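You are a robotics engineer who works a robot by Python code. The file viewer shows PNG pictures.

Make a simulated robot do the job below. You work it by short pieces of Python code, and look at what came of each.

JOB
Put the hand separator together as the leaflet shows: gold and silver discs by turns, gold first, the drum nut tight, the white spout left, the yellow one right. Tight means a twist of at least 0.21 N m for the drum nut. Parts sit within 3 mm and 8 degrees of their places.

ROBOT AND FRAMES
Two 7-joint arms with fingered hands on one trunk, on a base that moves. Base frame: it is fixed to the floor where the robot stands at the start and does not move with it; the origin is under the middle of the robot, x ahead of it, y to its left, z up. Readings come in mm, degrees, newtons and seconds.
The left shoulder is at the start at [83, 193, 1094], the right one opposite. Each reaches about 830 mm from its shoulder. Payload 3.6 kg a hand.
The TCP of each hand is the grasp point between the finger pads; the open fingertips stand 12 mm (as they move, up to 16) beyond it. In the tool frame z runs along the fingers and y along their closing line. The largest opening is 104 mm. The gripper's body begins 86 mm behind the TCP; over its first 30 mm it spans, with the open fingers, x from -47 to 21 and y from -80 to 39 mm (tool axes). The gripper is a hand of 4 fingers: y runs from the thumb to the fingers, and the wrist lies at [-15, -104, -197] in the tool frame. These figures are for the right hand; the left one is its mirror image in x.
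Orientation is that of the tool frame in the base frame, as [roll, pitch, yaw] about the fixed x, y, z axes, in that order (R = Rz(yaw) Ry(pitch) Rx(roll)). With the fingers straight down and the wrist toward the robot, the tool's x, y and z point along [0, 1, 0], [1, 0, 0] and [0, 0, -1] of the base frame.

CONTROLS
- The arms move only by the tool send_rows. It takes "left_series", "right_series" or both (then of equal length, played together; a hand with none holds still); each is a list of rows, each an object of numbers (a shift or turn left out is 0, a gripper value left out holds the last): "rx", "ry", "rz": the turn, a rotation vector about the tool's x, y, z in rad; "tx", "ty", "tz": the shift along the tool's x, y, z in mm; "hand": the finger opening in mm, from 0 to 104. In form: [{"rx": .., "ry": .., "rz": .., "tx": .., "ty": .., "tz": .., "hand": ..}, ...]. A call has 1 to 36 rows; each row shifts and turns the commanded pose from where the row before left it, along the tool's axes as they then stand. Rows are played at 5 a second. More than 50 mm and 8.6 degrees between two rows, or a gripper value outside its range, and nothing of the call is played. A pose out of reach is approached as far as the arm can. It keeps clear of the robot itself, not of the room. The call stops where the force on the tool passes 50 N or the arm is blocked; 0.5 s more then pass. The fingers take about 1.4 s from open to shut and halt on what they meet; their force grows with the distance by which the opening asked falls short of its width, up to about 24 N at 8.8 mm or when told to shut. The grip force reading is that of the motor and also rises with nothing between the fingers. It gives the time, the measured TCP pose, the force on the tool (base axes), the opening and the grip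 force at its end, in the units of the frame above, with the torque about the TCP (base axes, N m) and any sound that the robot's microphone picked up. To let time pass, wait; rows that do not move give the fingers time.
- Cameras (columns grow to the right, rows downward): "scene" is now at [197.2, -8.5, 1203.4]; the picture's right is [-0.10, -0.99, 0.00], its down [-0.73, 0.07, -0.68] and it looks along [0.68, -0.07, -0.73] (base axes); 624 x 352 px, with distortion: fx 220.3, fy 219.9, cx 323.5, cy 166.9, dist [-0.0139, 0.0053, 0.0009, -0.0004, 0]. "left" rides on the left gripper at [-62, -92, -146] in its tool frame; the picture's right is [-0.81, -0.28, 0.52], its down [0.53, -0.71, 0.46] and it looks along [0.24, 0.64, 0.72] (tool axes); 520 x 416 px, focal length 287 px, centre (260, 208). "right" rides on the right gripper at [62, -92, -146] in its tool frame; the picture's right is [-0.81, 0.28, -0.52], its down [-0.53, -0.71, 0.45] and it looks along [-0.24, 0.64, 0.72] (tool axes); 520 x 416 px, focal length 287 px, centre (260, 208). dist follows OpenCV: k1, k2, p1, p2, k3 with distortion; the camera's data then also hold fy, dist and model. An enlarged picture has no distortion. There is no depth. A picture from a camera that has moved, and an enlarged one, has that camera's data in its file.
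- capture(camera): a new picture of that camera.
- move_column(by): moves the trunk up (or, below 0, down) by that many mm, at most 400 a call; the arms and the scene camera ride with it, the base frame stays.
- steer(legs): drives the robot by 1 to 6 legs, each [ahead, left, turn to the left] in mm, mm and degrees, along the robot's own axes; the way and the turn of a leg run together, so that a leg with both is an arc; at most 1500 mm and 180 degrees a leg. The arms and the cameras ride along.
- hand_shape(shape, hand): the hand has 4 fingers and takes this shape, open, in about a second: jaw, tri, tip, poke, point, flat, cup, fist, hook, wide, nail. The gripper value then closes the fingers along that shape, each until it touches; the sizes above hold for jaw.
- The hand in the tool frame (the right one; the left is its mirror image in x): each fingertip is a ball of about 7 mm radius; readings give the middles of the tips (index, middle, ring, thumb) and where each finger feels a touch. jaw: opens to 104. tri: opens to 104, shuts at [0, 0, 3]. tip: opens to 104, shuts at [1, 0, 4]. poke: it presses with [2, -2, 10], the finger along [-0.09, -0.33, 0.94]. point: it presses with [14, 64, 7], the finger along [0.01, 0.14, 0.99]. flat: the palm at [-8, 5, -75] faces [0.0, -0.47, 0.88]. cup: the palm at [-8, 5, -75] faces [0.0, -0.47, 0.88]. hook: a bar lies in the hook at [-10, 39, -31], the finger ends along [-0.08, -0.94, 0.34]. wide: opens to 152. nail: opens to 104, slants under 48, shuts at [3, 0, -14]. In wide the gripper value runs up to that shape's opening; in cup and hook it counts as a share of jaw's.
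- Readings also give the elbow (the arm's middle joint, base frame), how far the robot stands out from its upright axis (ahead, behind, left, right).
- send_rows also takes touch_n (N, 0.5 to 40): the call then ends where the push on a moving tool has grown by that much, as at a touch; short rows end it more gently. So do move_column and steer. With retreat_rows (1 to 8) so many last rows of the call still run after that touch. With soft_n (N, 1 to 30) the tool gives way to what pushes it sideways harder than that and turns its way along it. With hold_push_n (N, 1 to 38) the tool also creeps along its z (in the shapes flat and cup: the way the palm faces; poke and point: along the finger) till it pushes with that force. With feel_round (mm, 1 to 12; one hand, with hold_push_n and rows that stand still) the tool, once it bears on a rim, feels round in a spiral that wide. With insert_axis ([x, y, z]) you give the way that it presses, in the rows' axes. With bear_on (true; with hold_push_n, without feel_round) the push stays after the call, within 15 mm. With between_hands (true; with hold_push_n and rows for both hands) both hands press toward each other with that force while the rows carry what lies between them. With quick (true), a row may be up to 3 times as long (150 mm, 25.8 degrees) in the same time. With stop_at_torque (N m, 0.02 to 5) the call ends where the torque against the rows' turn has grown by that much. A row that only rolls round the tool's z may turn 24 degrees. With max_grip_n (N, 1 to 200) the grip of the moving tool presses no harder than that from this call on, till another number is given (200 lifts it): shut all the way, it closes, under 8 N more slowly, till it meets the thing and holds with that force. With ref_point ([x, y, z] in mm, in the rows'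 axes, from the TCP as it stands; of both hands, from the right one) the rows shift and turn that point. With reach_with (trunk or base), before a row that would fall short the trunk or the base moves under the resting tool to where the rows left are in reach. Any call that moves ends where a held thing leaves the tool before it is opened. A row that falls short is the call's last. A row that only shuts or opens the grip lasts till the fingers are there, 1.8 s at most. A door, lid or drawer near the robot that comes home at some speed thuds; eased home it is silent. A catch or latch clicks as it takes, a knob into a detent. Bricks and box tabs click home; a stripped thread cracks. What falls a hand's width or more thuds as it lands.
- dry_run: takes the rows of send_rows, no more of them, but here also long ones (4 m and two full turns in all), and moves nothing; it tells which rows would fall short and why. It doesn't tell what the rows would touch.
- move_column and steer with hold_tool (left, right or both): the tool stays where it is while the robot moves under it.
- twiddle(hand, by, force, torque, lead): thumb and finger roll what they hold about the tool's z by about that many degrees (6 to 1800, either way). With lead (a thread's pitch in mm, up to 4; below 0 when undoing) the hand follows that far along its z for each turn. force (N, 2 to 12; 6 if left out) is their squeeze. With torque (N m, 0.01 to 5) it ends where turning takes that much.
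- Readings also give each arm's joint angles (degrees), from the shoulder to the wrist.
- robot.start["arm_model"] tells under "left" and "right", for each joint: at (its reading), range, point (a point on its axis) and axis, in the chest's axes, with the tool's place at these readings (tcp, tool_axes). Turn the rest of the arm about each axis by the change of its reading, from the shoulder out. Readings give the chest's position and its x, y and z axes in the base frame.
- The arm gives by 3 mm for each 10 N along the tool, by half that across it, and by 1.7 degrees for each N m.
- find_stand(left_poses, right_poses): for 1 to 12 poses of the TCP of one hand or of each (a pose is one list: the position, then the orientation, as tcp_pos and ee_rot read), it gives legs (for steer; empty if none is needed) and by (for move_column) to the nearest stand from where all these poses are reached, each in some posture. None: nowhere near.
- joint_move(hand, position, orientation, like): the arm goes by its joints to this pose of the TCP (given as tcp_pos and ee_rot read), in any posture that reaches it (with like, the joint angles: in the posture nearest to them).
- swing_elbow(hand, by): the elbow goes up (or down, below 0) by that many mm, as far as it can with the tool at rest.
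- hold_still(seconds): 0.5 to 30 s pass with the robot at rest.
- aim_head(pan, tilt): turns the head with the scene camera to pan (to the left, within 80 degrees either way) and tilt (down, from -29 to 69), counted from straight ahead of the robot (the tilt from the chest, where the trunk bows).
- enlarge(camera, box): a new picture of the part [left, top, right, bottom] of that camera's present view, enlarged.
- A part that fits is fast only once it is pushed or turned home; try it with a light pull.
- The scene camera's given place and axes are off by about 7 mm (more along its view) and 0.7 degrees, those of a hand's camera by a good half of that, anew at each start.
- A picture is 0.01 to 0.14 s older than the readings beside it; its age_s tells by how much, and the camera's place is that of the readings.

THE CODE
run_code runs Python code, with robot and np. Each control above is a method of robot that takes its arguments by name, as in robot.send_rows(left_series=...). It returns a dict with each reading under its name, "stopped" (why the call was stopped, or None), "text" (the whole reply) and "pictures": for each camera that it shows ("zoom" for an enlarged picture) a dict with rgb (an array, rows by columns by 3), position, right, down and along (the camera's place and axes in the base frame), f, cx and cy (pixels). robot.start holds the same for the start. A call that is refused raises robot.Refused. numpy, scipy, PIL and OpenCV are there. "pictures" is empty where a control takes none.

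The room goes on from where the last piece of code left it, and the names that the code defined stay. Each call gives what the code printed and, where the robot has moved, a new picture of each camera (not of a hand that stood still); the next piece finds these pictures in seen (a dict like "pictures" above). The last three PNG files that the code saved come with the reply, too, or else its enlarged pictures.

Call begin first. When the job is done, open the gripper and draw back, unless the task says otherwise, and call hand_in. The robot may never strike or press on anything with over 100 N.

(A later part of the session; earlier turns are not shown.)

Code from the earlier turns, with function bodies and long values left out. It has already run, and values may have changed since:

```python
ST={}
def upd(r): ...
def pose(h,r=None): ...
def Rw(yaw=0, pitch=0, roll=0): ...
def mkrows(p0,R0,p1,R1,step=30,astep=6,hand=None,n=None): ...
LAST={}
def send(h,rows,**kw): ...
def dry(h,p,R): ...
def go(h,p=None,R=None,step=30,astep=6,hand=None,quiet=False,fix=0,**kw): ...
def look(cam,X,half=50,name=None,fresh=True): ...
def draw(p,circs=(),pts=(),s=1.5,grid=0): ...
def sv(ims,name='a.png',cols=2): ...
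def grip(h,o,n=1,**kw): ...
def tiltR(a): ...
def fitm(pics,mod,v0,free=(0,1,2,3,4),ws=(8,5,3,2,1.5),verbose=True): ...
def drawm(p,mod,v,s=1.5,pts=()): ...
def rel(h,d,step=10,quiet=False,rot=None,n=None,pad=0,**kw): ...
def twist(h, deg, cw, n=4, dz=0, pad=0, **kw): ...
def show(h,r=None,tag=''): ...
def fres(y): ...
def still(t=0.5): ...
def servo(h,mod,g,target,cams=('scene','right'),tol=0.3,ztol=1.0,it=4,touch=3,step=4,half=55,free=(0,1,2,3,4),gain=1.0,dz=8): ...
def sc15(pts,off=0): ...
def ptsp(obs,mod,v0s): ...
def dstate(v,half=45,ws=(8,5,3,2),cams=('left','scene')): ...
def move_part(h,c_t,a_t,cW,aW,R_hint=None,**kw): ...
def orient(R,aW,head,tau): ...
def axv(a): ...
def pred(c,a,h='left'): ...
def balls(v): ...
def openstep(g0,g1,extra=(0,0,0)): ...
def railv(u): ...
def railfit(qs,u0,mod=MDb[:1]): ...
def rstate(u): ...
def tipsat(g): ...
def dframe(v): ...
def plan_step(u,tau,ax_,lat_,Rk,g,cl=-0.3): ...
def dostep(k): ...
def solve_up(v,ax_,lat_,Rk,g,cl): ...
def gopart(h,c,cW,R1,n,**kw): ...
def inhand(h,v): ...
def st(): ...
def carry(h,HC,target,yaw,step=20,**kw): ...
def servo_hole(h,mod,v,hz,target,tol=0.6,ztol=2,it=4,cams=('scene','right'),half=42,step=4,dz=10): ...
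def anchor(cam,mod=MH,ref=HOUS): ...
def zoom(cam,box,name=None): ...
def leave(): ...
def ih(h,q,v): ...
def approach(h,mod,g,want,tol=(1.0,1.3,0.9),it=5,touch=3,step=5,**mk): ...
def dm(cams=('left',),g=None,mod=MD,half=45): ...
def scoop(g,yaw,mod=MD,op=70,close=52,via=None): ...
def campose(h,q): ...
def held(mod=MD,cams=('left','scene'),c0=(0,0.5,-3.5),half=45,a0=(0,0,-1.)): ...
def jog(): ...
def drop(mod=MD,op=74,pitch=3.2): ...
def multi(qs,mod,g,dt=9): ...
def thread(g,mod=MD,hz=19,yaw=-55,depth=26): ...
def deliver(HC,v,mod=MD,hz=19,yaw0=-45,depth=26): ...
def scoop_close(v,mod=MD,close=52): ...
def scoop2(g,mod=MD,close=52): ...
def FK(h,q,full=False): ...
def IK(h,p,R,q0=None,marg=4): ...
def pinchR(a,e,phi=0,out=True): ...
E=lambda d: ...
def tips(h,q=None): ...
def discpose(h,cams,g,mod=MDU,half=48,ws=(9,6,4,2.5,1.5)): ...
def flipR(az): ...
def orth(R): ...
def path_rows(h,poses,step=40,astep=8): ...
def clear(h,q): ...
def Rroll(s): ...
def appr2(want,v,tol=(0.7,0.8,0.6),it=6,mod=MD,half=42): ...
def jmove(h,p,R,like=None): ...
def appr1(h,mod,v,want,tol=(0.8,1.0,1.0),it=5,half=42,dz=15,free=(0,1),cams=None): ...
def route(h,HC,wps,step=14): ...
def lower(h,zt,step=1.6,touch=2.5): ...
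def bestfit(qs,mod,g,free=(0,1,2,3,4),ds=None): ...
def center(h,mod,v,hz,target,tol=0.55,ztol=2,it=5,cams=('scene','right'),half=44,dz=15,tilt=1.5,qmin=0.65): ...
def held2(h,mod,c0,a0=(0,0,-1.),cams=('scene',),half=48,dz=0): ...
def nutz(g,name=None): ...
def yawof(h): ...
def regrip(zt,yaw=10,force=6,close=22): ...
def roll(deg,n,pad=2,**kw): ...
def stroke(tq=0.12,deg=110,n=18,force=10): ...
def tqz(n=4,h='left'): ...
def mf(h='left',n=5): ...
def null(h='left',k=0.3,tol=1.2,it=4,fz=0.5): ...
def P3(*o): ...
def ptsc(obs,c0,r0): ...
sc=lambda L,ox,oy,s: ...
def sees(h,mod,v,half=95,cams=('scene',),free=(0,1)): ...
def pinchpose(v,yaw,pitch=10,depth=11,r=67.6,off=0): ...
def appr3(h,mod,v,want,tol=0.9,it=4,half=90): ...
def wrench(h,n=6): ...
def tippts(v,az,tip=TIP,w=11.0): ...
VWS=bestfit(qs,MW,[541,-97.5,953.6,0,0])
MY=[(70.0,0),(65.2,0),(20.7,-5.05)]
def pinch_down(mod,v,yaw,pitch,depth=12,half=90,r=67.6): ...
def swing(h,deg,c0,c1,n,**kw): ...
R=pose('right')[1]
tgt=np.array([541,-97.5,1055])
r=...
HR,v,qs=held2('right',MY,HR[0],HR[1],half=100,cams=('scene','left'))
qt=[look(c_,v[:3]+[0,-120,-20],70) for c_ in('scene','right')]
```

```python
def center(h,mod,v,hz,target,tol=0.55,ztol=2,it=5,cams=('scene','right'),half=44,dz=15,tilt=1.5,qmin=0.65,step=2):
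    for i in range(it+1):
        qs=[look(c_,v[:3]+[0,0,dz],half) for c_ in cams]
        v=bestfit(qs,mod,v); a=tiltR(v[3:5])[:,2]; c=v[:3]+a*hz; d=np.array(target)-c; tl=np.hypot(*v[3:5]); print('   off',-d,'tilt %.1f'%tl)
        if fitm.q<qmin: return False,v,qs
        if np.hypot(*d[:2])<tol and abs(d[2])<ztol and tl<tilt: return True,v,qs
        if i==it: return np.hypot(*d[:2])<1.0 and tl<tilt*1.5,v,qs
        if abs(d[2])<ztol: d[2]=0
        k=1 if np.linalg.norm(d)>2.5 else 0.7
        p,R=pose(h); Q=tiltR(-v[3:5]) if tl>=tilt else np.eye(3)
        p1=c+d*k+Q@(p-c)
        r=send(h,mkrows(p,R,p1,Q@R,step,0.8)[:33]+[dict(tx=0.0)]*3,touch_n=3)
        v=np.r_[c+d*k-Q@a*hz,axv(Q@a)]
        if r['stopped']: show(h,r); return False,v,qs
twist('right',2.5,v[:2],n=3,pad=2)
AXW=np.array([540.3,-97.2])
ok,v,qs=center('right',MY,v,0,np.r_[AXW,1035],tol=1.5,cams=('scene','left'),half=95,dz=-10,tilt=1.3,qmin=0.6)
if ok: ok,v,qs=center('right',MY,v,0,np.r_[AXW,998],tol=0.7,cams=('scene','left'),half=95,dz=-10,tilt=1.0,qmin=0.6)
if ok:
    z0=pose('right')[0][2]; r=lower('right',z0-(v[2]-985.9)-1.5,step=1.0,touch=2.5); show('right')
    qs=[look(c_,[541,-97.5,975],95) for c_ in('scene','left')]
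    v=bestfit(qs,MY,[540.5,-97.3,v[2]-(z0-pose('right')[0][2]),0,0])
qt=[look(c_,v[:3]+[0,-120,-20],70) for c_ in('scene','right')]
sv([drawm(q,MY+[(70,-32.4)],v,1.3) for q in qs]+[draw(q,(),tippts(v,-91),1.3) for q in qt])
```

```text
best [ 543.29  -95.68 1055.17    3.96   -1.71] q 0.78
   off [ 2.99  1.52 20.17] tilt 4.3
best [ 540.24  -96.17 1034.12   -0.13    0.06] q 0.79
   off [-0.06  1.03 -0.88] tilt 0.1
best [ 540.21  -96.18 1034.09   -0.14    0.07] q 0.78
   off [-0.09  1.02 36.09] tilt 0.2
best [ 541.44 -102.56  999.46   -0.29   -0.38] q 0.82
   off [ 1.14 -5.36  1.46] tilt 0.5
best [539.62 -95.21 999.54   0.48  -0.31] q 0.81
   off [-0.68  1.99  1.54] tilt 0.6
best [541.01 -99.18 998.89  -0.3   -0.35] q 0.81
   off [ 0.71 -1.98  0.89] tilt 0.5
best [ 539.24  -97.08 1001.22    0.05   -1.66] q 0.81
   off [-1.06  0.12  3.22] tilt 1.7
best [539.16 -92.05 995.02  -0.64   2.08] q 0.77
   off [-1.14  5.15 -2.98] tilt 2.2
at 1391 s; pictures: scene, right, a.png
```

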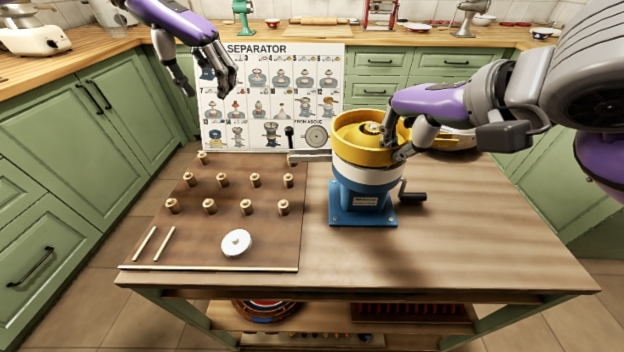

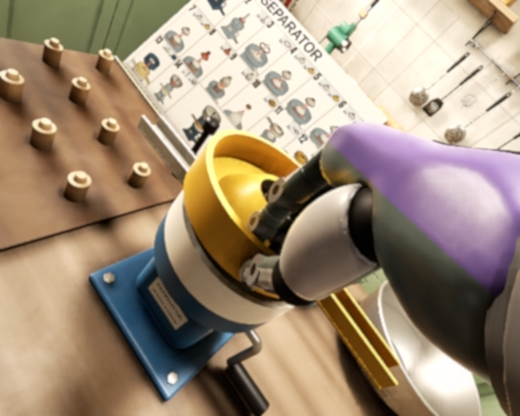

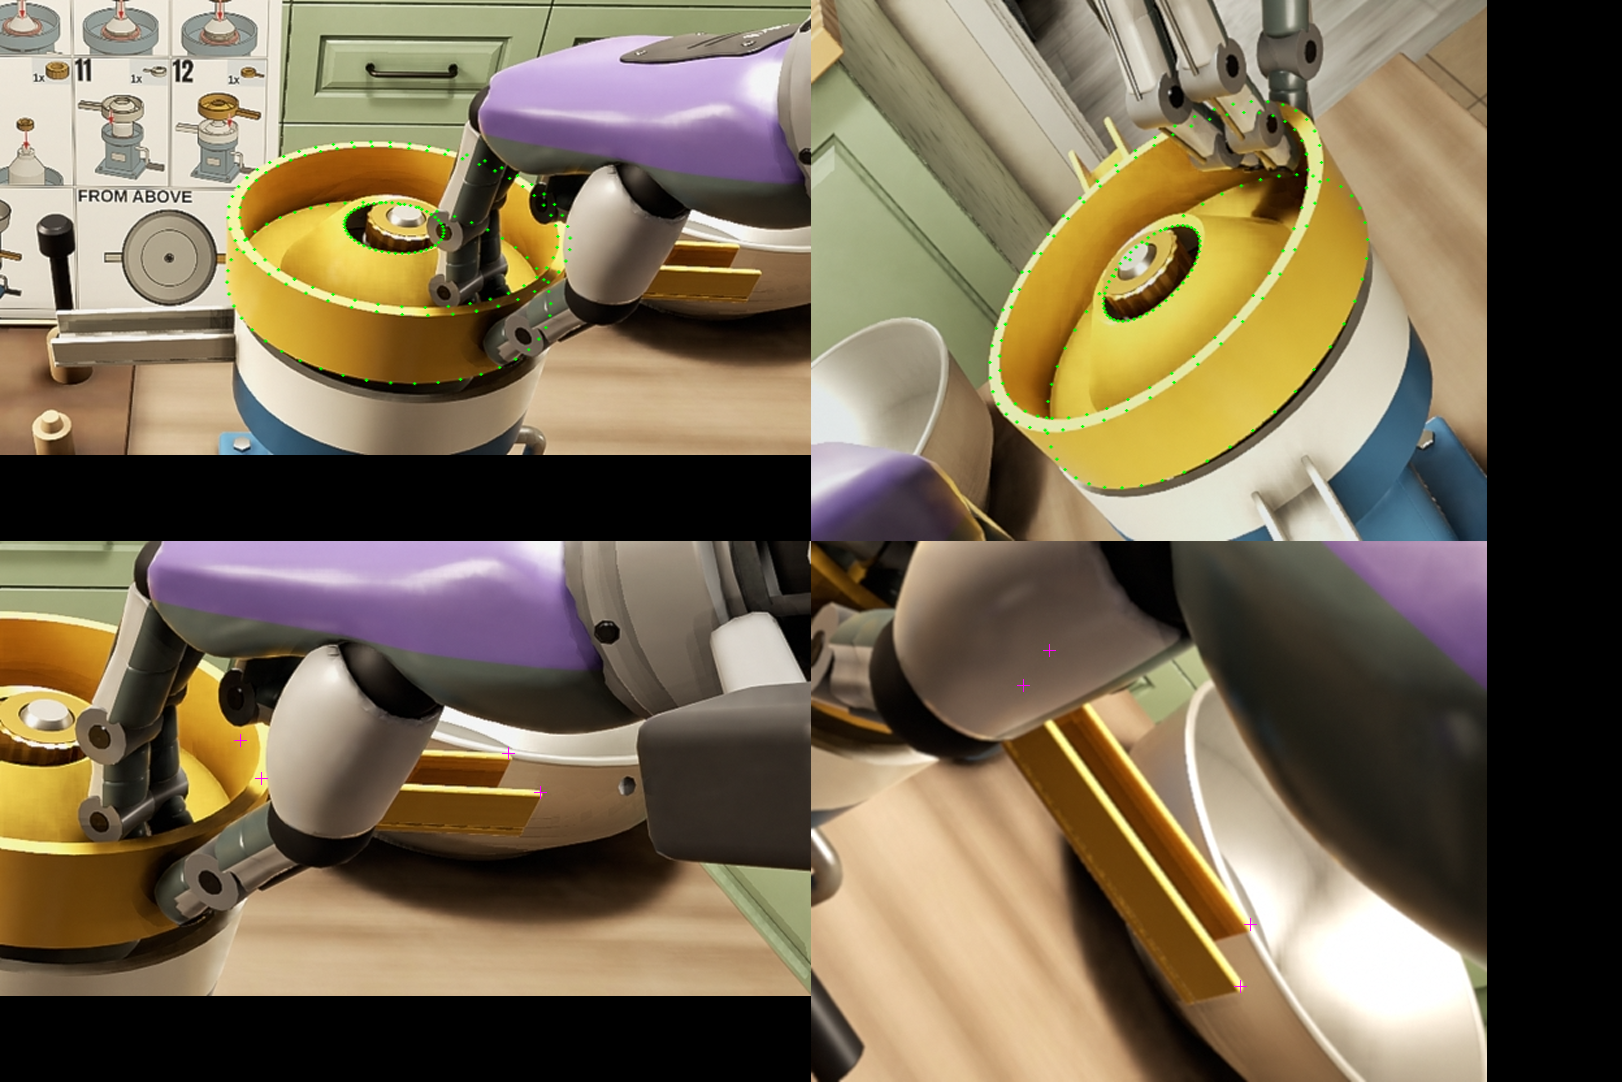

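```python
def ylook(g,mod=MY,half=95):
    qs=[look(c_,[541,-97.5,g[2]-12],half) for c_ in('scene','left')]
    return bestfit(qs,mod,g),qs
rel('right',[0.8,-4.2,0.5],step=1,pad=3,touch_n=3); v,qs=ylook(v+[0.8,-4.2,0.5,0,0])
for k in range(5):
    d=AXW-v[:2]; d=d*(0.6 if np.hypot(*d)>1.2 else 0)
    r=rel('right',[d[0],d[1],-2.2],step=0.8,pad=3,touch_n=3); v,qs=ylook(v+[d[0],d[1],-2.2,0,0])
    if r['stopped'] or v[2]<987.5 or np.hypot(*v[3:5])>3.5: break
sv([drawm(q,MY+[(70,-32.4)],v,1.3) for q in qs])
```

```text
r p[ 479.2 -125.3  988.2] ypr[29.2 12.2 -2. ] Fm[-0.3  0.1 -0.6] T[-0.02  0.01  0.01] gap 0.3 gf 23.9 xx-x 
best [538.58 -93.76 996.75  -0.54   1.36] q 0.78
r p[ 480.3 -127.5  986.1] ypr[29.2 12.2 -2. ] Fm[-0.2 -0.3 -0.6] T[0.02 0.04 0.01] gap 1.0 gf 23.8 xx-x 
best [ 543.   -101.78  994.69    0.22    1.22] q 0.83
r p[ 478.5 -124.9  983.4] ypr[29.2 12.2 -2. ] Fm[-0.  -0.2 -1.2] T[-0.03  0.02  0.  ] gap 1.0 gf 23.9 xx-x 
best [540.96 -99.59 992.88   0.18   1.27] q 0.76
r p[ 477.4 -123.8  980.9] ypr[29.2 12.2 -2. ] Fm[ 0.1  0.  -1. ] T[-0.02  0.04 -0.02] gap 1.0 gf 23.8 xx-x 
best [540.18 -97.22 990.66   0.06   1.21] q 0.77
r p[ 477.8 -124.2  980.4] ypr[29.2 12.2 -2. ] Fm[ 0.1 -0.7 -0.7] T[ 0.01  0.04 -0.01] gap 0.7 gf 24.3 xx-x 
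best [539.06 -94.68 989.37  -0.06   0.8 ] q 0.78
r p[ 478.5 -123.5  976.8] ypr[29.2 12.2 -2. ] Fm[-0.4  0.1 -0.9] T[ 0.01  0.03 -0.06] gap 1.1 gf 24.1 xx-x 
best [539.98 -96.15 987.07   0.49   1.05] q 0.78
at 1402 s; pictures: scene, right, a.png
```

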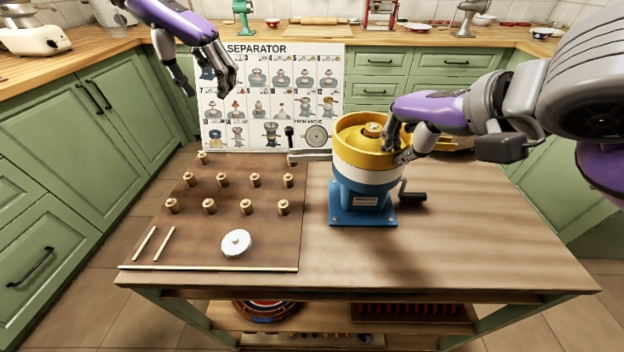

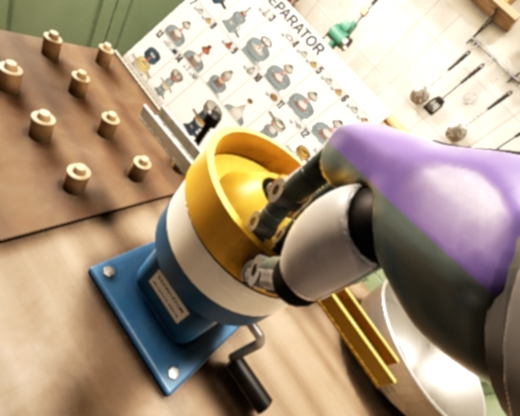

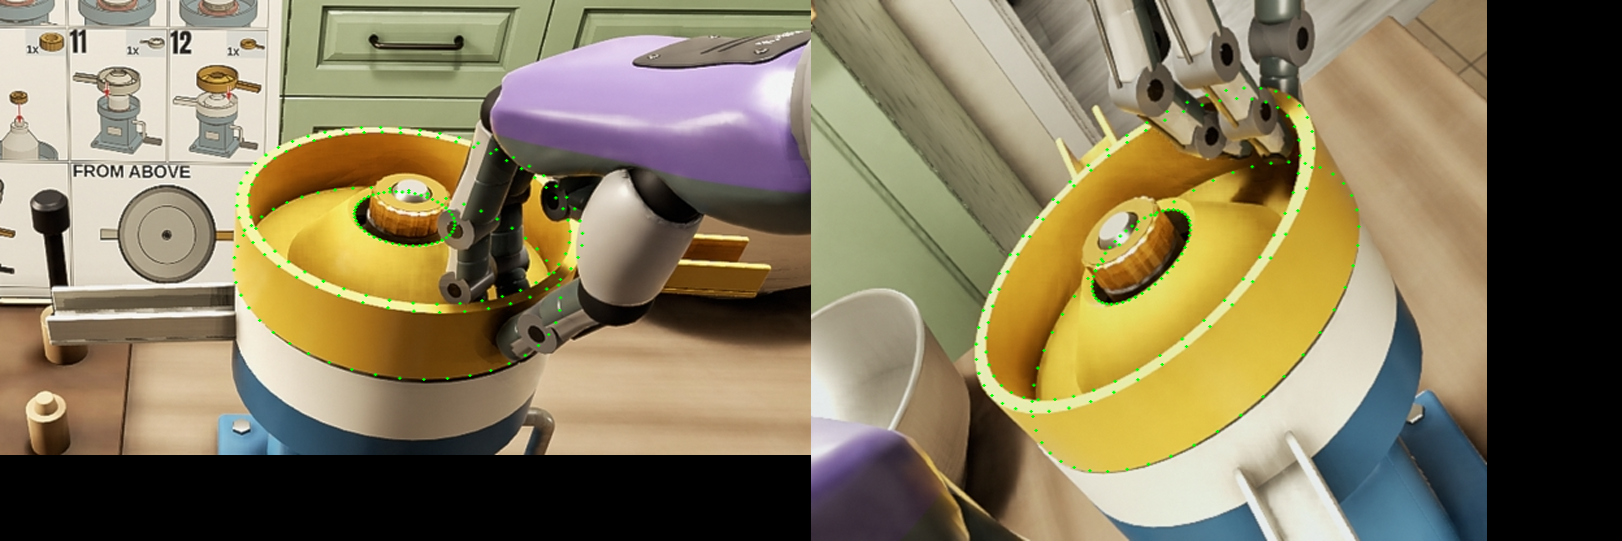

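```python
rel('right',[0,-0.5,-2],step=0.7,pad=2,touch_n=3)
grip('right',8,3); grip('right',13,3); show('right')
v,qs=ylook(np.array([540.3,-97.2,986,0,0]))
qt=[look(c_,v[:3]+[0,-120,-20],70) for c_ in('scene','right')]+[look(c_,[535,20,935],70) for c_ in('scene','left')]
sv([draw(q,(),tippts(v,-91)+tippts(VWS,89),1.3) for q in qt])
```

```text
r p[ 478.8 -124.1  975.6] ypr[29.2 12.2 -2. ] Fm[ 0.4 -0.5 -0.3] T[-0.    0.03 -0.01] gap 0.7 gf 24.4 xx-x 
r p[ 478.8 -124.1  975.7] ypr[29.1 12.4 -2. ] Fm[0.2 0.1 0.2] T[0.02 0.   0.  ] gap 13.5 gf 0.1  
best [539.65 -95.58 985.21  -0.35  -0.24] q 0.77
at 1406 s; pictures: scene, right, a.png
```

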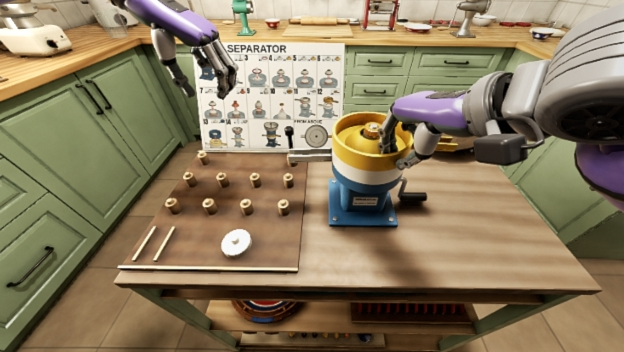

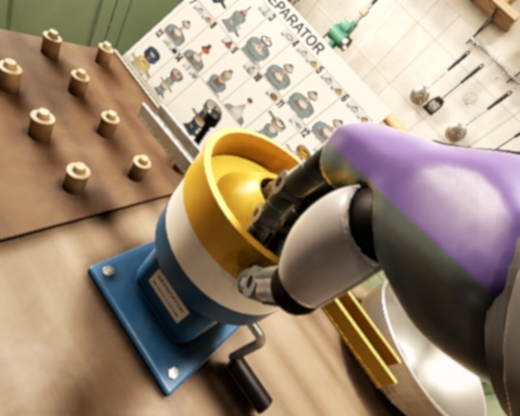

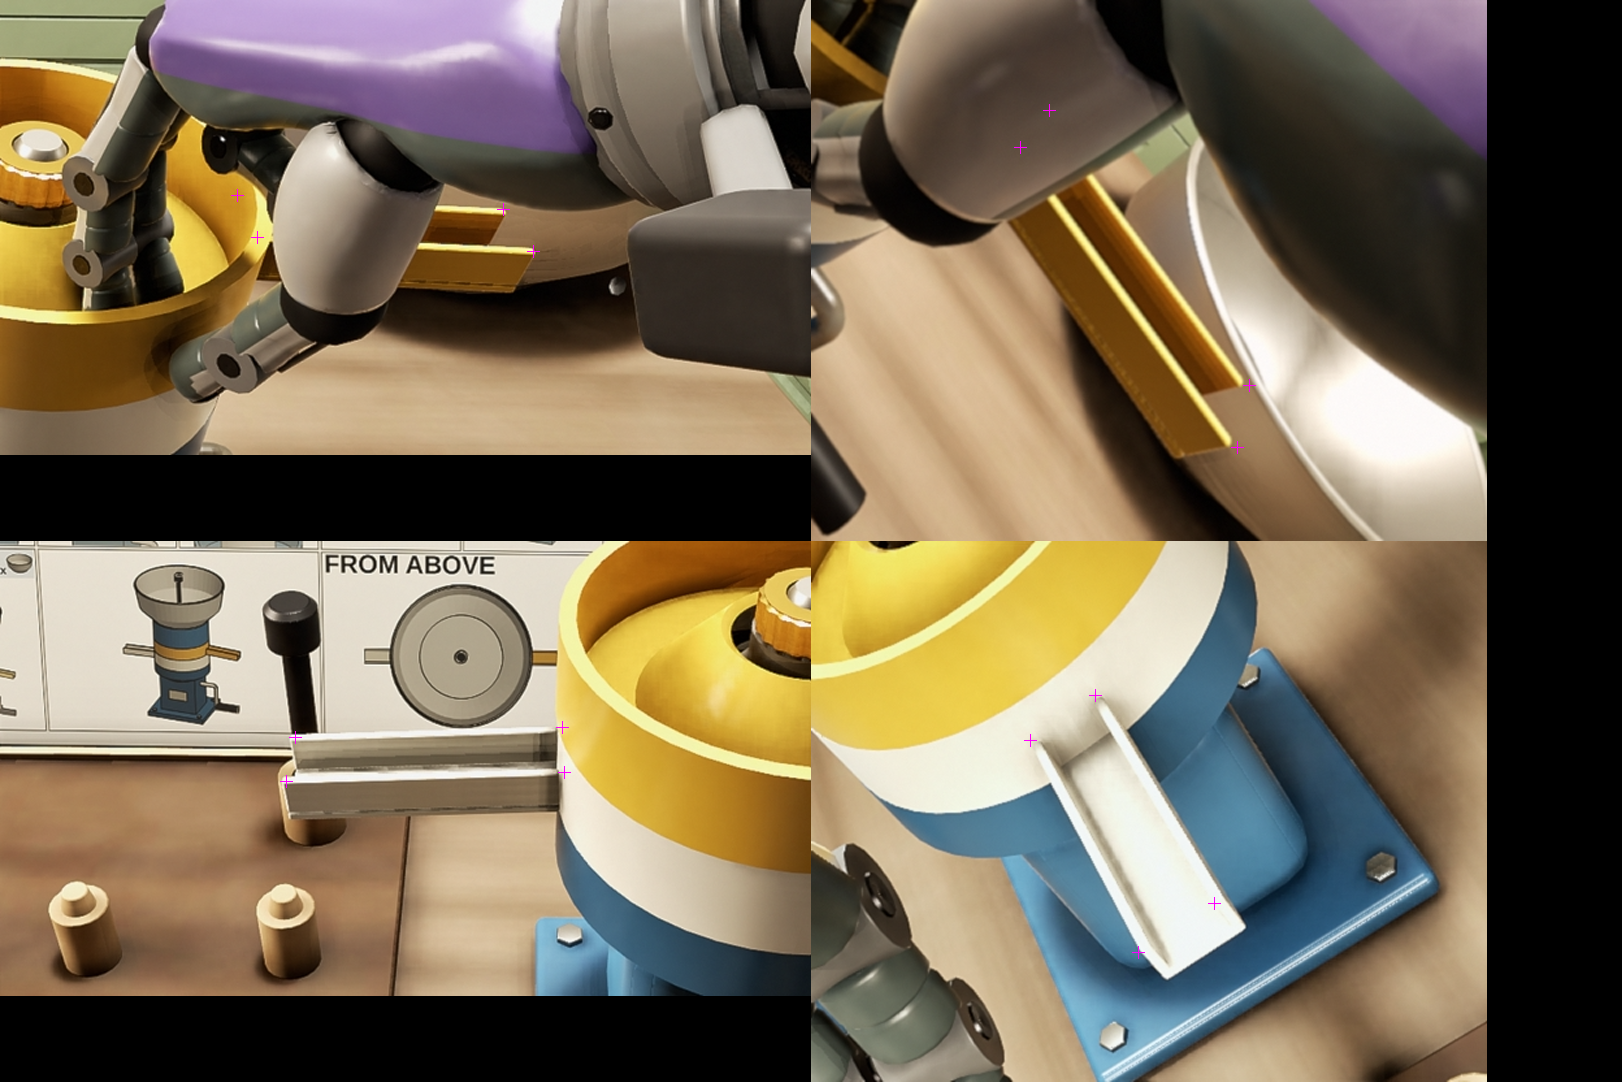

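```python
rel('right',[0,0,24],step=3,touch_n=2,quiet=True); rel('right',[-25,-15,50],step=10,quiet=True)
go('right',[470,-330,1070],Rw(35),step=20,hand=90); still()
qs=[look(c_,[541,-97.5,950],100) for c_ in('scene','left','right')]
for nm,mod,g in(('yellow top',MY,[540,-96,985.6]),('yellow/white seam',[(70,0)],[540,-96,953.4]),('white/blue seam',[(70,0)],[540,-97,921.2]),('housing low edge',[(70.6,0)],[541,-97.5,893])):
    print(nm)
    for q in qs: fitm([q],mod,g,free=(0,1),ws=(5,3,2,1.5))
    v=fitm(qs,mod,g,free=(0,1,2),ws=(5,3,2,1.5))
sv([drawm(q,[(70,985.6-921.2),(65.2,985.6-921.2),(70,32.3),(70,0),(70.6,-28)],[540.95,-97.47,921.2],1.5) for q in qs])
```

```text
r p[ 470.2 -329.9 1071. ] ypr[34.9  0.4 -0.1] F[ 0.  -0.6 -0.3] T[-0.03 -0.   -0.02] gap 91.2 gf 0.1  
yellow top
fit [538.72 -95.62 985.6    0.     0.  ] inl 0.84 212
fit [539.64 -94.78 985.6    0.     0.  ] inl 0.69 214
fit [540.47 -96.35 985.6    0.     0.  ] inl 0.68 203
fit [539.85 -95.89 985.2    0.     0.  ] inl 0.59 628
yellow/white seam
fit [538.82 -95.62 953.4    0.     0.  ] inl 0.74 66
fit [539.59 -94.86 953.4    0.     0.  ] inl 0.67 66
fit [540.25 -96.85 953.4    0.     0.  ] inl 0.73 67
fit [539.87 -95.77 952.68   0.     0.  ] inl 0.63 202
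white/blue seam
fit [539.67 -96.83 921.2    0.     0.  ] inl 0.78 49
fit [540.47 -96.   921.2    0.     0.  ] inl 0.85 41
fit [540.69 -97.93 921.2    0.     0.  ] inl 0.98 44
fit [540.73 -97.04 920.23   0.     0.  ] inl 0.82 132
housing low edge
fit [543.71 -98.17 893.     0.     0.  ] inl 0.73 45
fit [ 541.24 -100.87  893.      0.      0.  ] inl 0.64 42
fit [543.43 -95.8  893.     0.     0.  ] inl 0.89 37
fit [541.1  -97.55 896.35   0.     0.  ] inl 0.79 126
at 1412 s; pictures: scene, right, a.png
```

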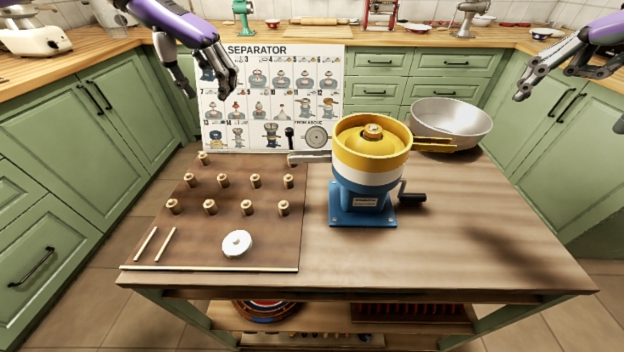

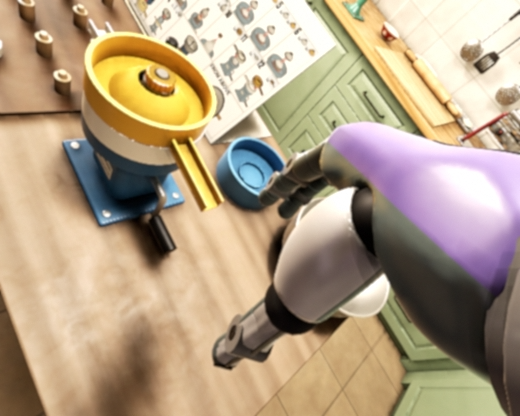

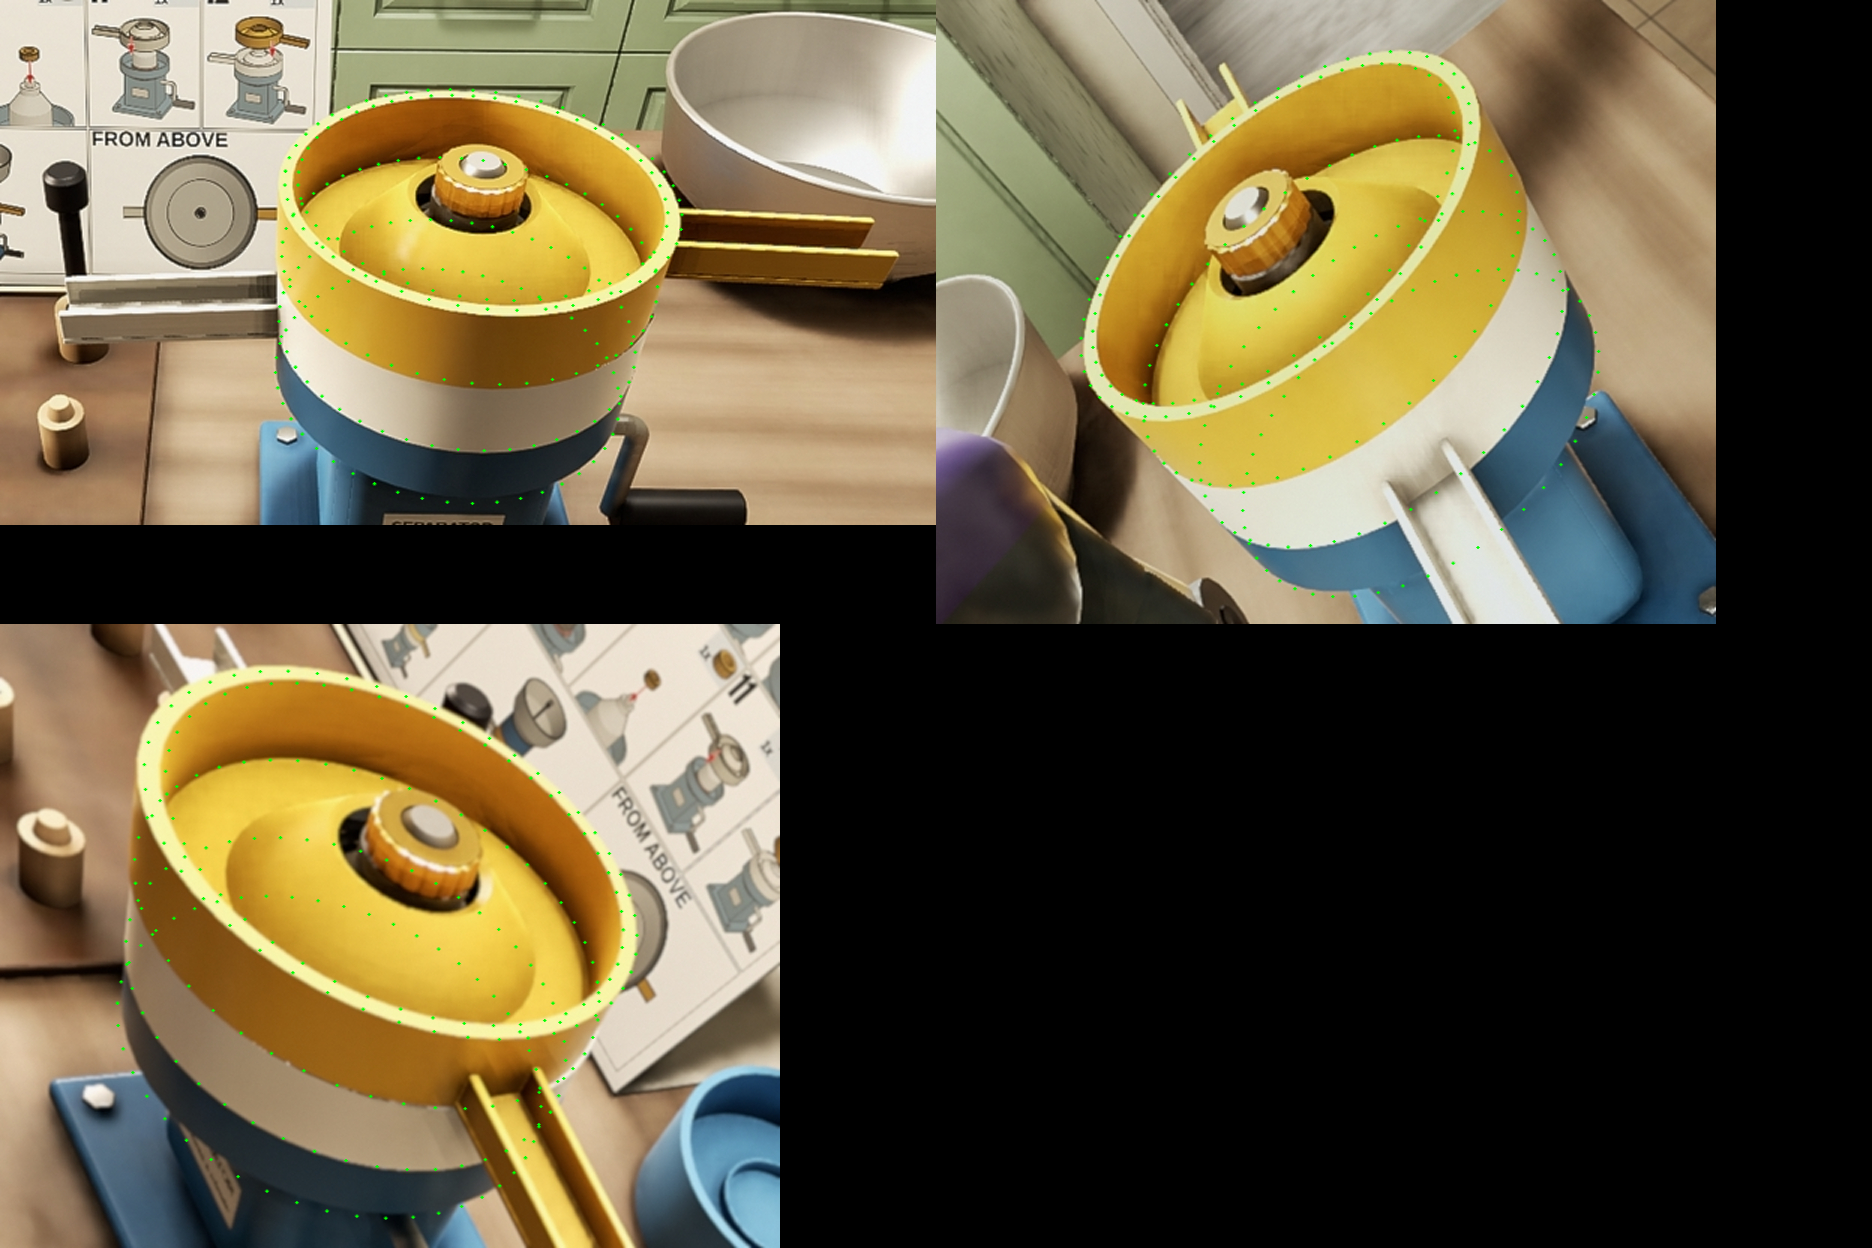

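```python
def offs(mod,z,cams=('scene','right'),half=100,g=None):
    qs=[look(c_,[541,-97.5,(z+896)/2+5],half) for c_ in cams]
    ref=[fitm([q],[(70.6,0)],[541,-97.5,896.35],free=(0,1),ws=(4,3,2,1.5),verbose=False) for q in qs]
    g=[540.5,-97,z] if g is None else g
    vs=[fitm([q],mod,g,free=(0,1),ws=(5,3,2,1.5),verbose=False) for q in qs]
    o=np.array([a[:2]-b[:2] for a,b in zip(vs,ref)]); vj=fitm(qs,mod,g,free=(0,1,2),ws=(5,3,2,1.5),verbose=False); qq=fitm.q
    rj=fitm(qs,[(70.6,0)],[541,-97.5,896.35],free=(0,1),ws=(4,3,2,1.5),verbose=False)
    print('offs',o.round(1).tolist(),'joint',(vj[:2]-rj[:2]).round(2),'z %.1f q %.2f'%(vj[2],qq)); return vj[:2]-rj[:2],qs
o0,qs=offs(MY,985.3)
upd(robot.hand_shape(shape='poke',hand='left')); print(ST['left_fingertips'])
AXH=np.array([541.0,-97.5,0])
def pokepose(az,z,gap,rr=70):
    R=Rw(az-180,55); tip=np.array(ST['left_fingertips'][0]); return AXH+E(az)*(rr+7+gap)+[0,0,z]-R@tip,R
P,R=pokepose(126,973,40); print(dry('left',P+[0,0,30],R))
go('left',[520,90,1040],Rw(-60,30),step=20,quiet=True); go('left',P,R,step=15)
P,R=pokepose(126,973,6); go('left',P,R,step=4,touch_n=2); still()
o,qs=offs(MY,985.3); sv([draw(q,(),tips('left')[:1],1.3) for q in qs+[look('left',[500,-40,975],40)]])
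```

```text
offs [[-2.1, 1.7], [-1.5, 1.3]] joint [-1.11  1.51] z 985.1 q 0.55
[[-2.5, 4.7, 3.5], [9.2, -2.5, -42.4], [25.0, -5.9, -50.6], [-12.9, 2.0, -38.4]]
every row is in reach
left fingertips at the last pose, as now bent (base frame): [[627.0, -95.0, 1002.0], [599.0, -60.0, 1022.0], [603.0, -42.0, 1025.0], [591.0, -80.0, 1023.0]]
l p[470.3   4.5 972.1] ypr[-53.4  55.   -0.5] F[-0.2 -0.6  0.5] T[ 0.02  0.01 -0.04] gap 0.0 gf 0.0  
l p[492.2 -26.7 972.7] ypr[-53.8  55.   -0. ] F[ 0.4  0.8 -0.3] T[-0.03  0.01 -0.02] gap 0.0 gf 0.1  
offs [[-2.1, 1.7], [-2.1, 0.6]] joint [-2.08  1.39] z 985.3 q 0.78
at 1421 s; pictures: scene, left, a.png
```

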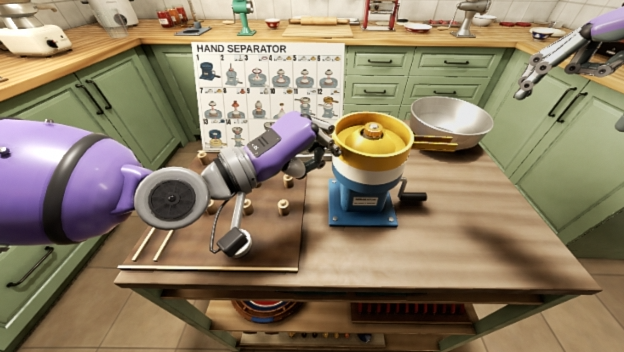

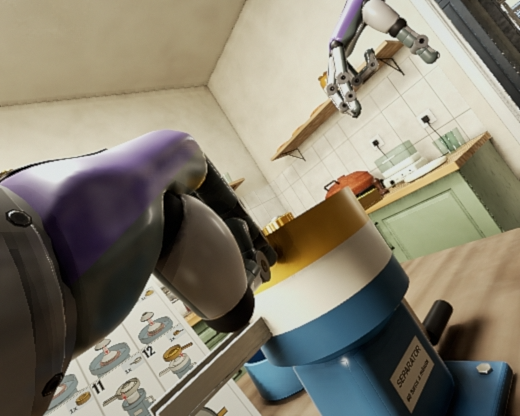

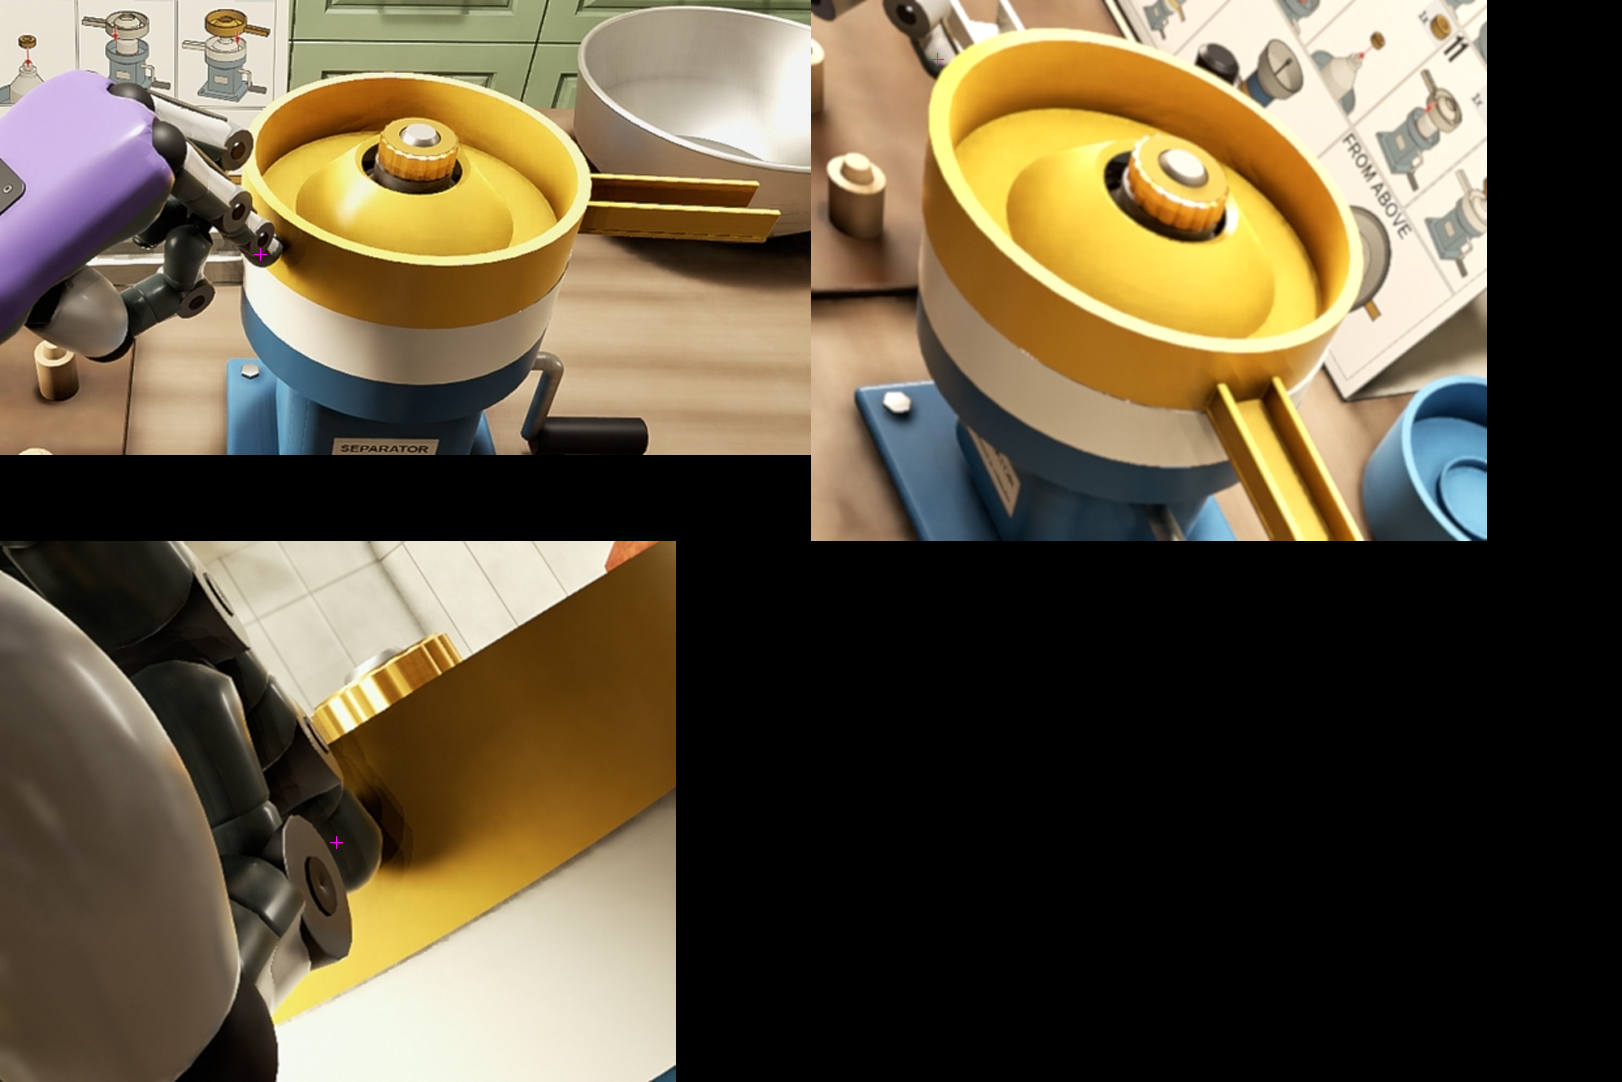

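```python
def nudge(h,az,mod,z,it=10,goal=0.35,st_=0.9,cams=('scene','right'),half=100):
    e=E(az); t=pose(h)[1].T@(-e*st_)
    for k in range(it):
        r=send(h,[dict(tx=float(t[0]),ty=float(t[1]),tz=float(t[2]))]+[dict(tx=0.0)]*3,touch_n=2.5)
        o,qs=offs(mod,z,cams,half); print('   along %.2f'%(o@e[:2]),r.get(h+'_touch'),r['stopped'])
        if o@e[:2]<goal or r['stopped']: break
    rel(h,e*12,step=3,quiet=True); return qs
qs=nudge('left',126,MY,985.3,goal=0.7)
o,qs=offs(MY,985.3); o,_=offs([(70,0)],920.5); sv(qs)
```

```text
offs [[-2.0, 1.7], [-2.1, 0.6]] joint [-2.13  1.4 ] z 985.3 q 0.78
   along 2.38 None None
offs [[-2.1, 1.7], [-2.1, 0.6]] joint [-2.1  1.4] z 985.3 q 0.77
   along 2.37 None None
offs [[-1.8, 1.2], [-1.9, 0.1]] joint [-1.87  0.98] z 985.4 q 0.75
   along 1.89 None None
offs [[-1.8, 1.2], [-1.8, 0.1]] joint [-1.81  0.95] z 985.3 q 0.74
   along 1.83 [[-6.6, 2.6, 10.9], None, None, None] None
offs [[-1.3, 0.1], [-1.4, -1.0]] joint [-1.35 -0.11] z 985.3 q 0.80
   along 0.71 None None
offs [[-0.4, -1.1], [-0.5, -2.2]] joint [-0.54 -1.35] z 985.3 q 0.79
   along -0.77 None None
offs [[-0.4, -1.1], [-0.5, -2.3]] joint [-0.43 -1.4 ] z 985.2 q 0.77
offs [[-0.7, 0.3], [-1.2, -0.2]] joint [-1.5  -0.02] z 921.1 q 0.68
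at 1428 s; pictures: scene, left, a.png
```

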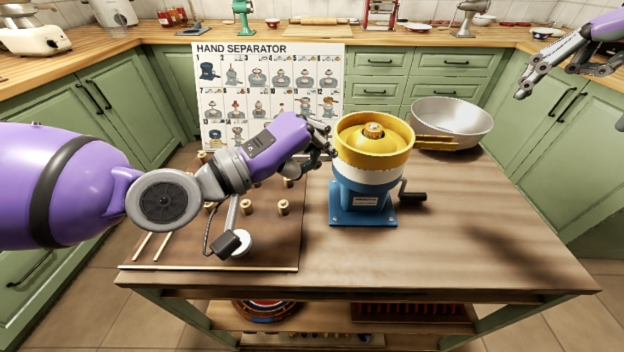

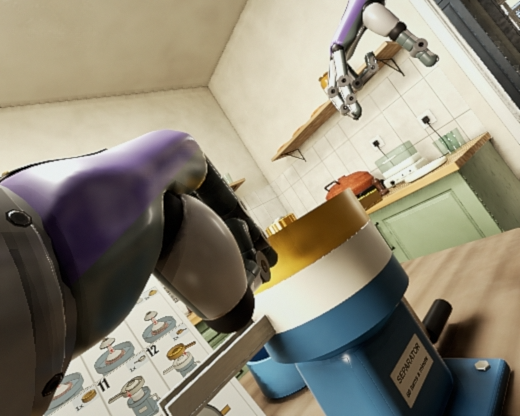

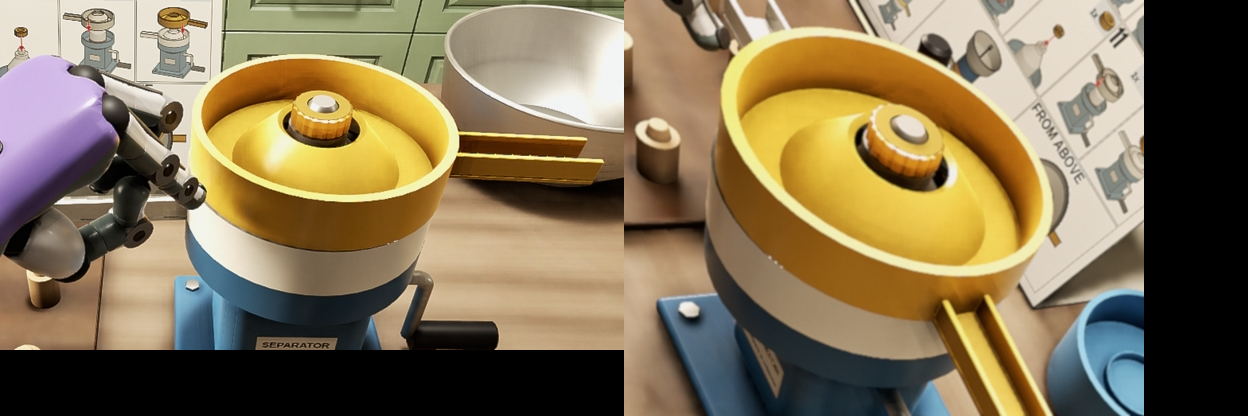

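```python
rel('left',[-15,25,45],step=10,quiet=True)
go('left',[560,110,1060],Rw(-60,10),step=20,quiet=True)
upd(robot.hand_shape(shape='tri',hand='left')); grip('left',40,2)
go('left',[660,40,1050],Rw(-60,10),step=20)
print(dry('right',[690,-300,1020],Rw(30,10)))
go('right',[690,-300,1020],Rw(30,10),step=20,hand=60); still()
qc=[look(c_,[790,-165,810],90) for c_ in('right','left')]
qb=[look(c_,[802,-391,805],60) for c_ in('right','left')]
sv([draw(q,(),(),1.5) for q in qc+qb]); print(ST['right_joint angles'])
```

```text
l p[ 660.5   41.7 1048. ] ypr[-60.1   9.9  -0.1] F[-0.1  0.   0.1] T[ 0.01 -0.    0.01] gap 40.3 gf 0.0  
every row is in reach
right fingertips at the last pose, as now bent (base frame): [[950.0, -271.0, 1025.0], [964.0, -283.0, 1025.0], [929.0, -344.0, 1074.0], [886.0, -353.0, 1008.0]]
r p[ 690.3 -300.1 1017.6] ypr[30.1  9.6 -0.2] F[ 0.3 -0.1  0.2] T[-0.01 -0.02  0.03] gap 60.7 gf 0.0  
[108.3, 41.3, -35.2, 64.8, 72.3, -79.0, -19.4]
at 1440 s; pictures: scene, right, left, a.png
```

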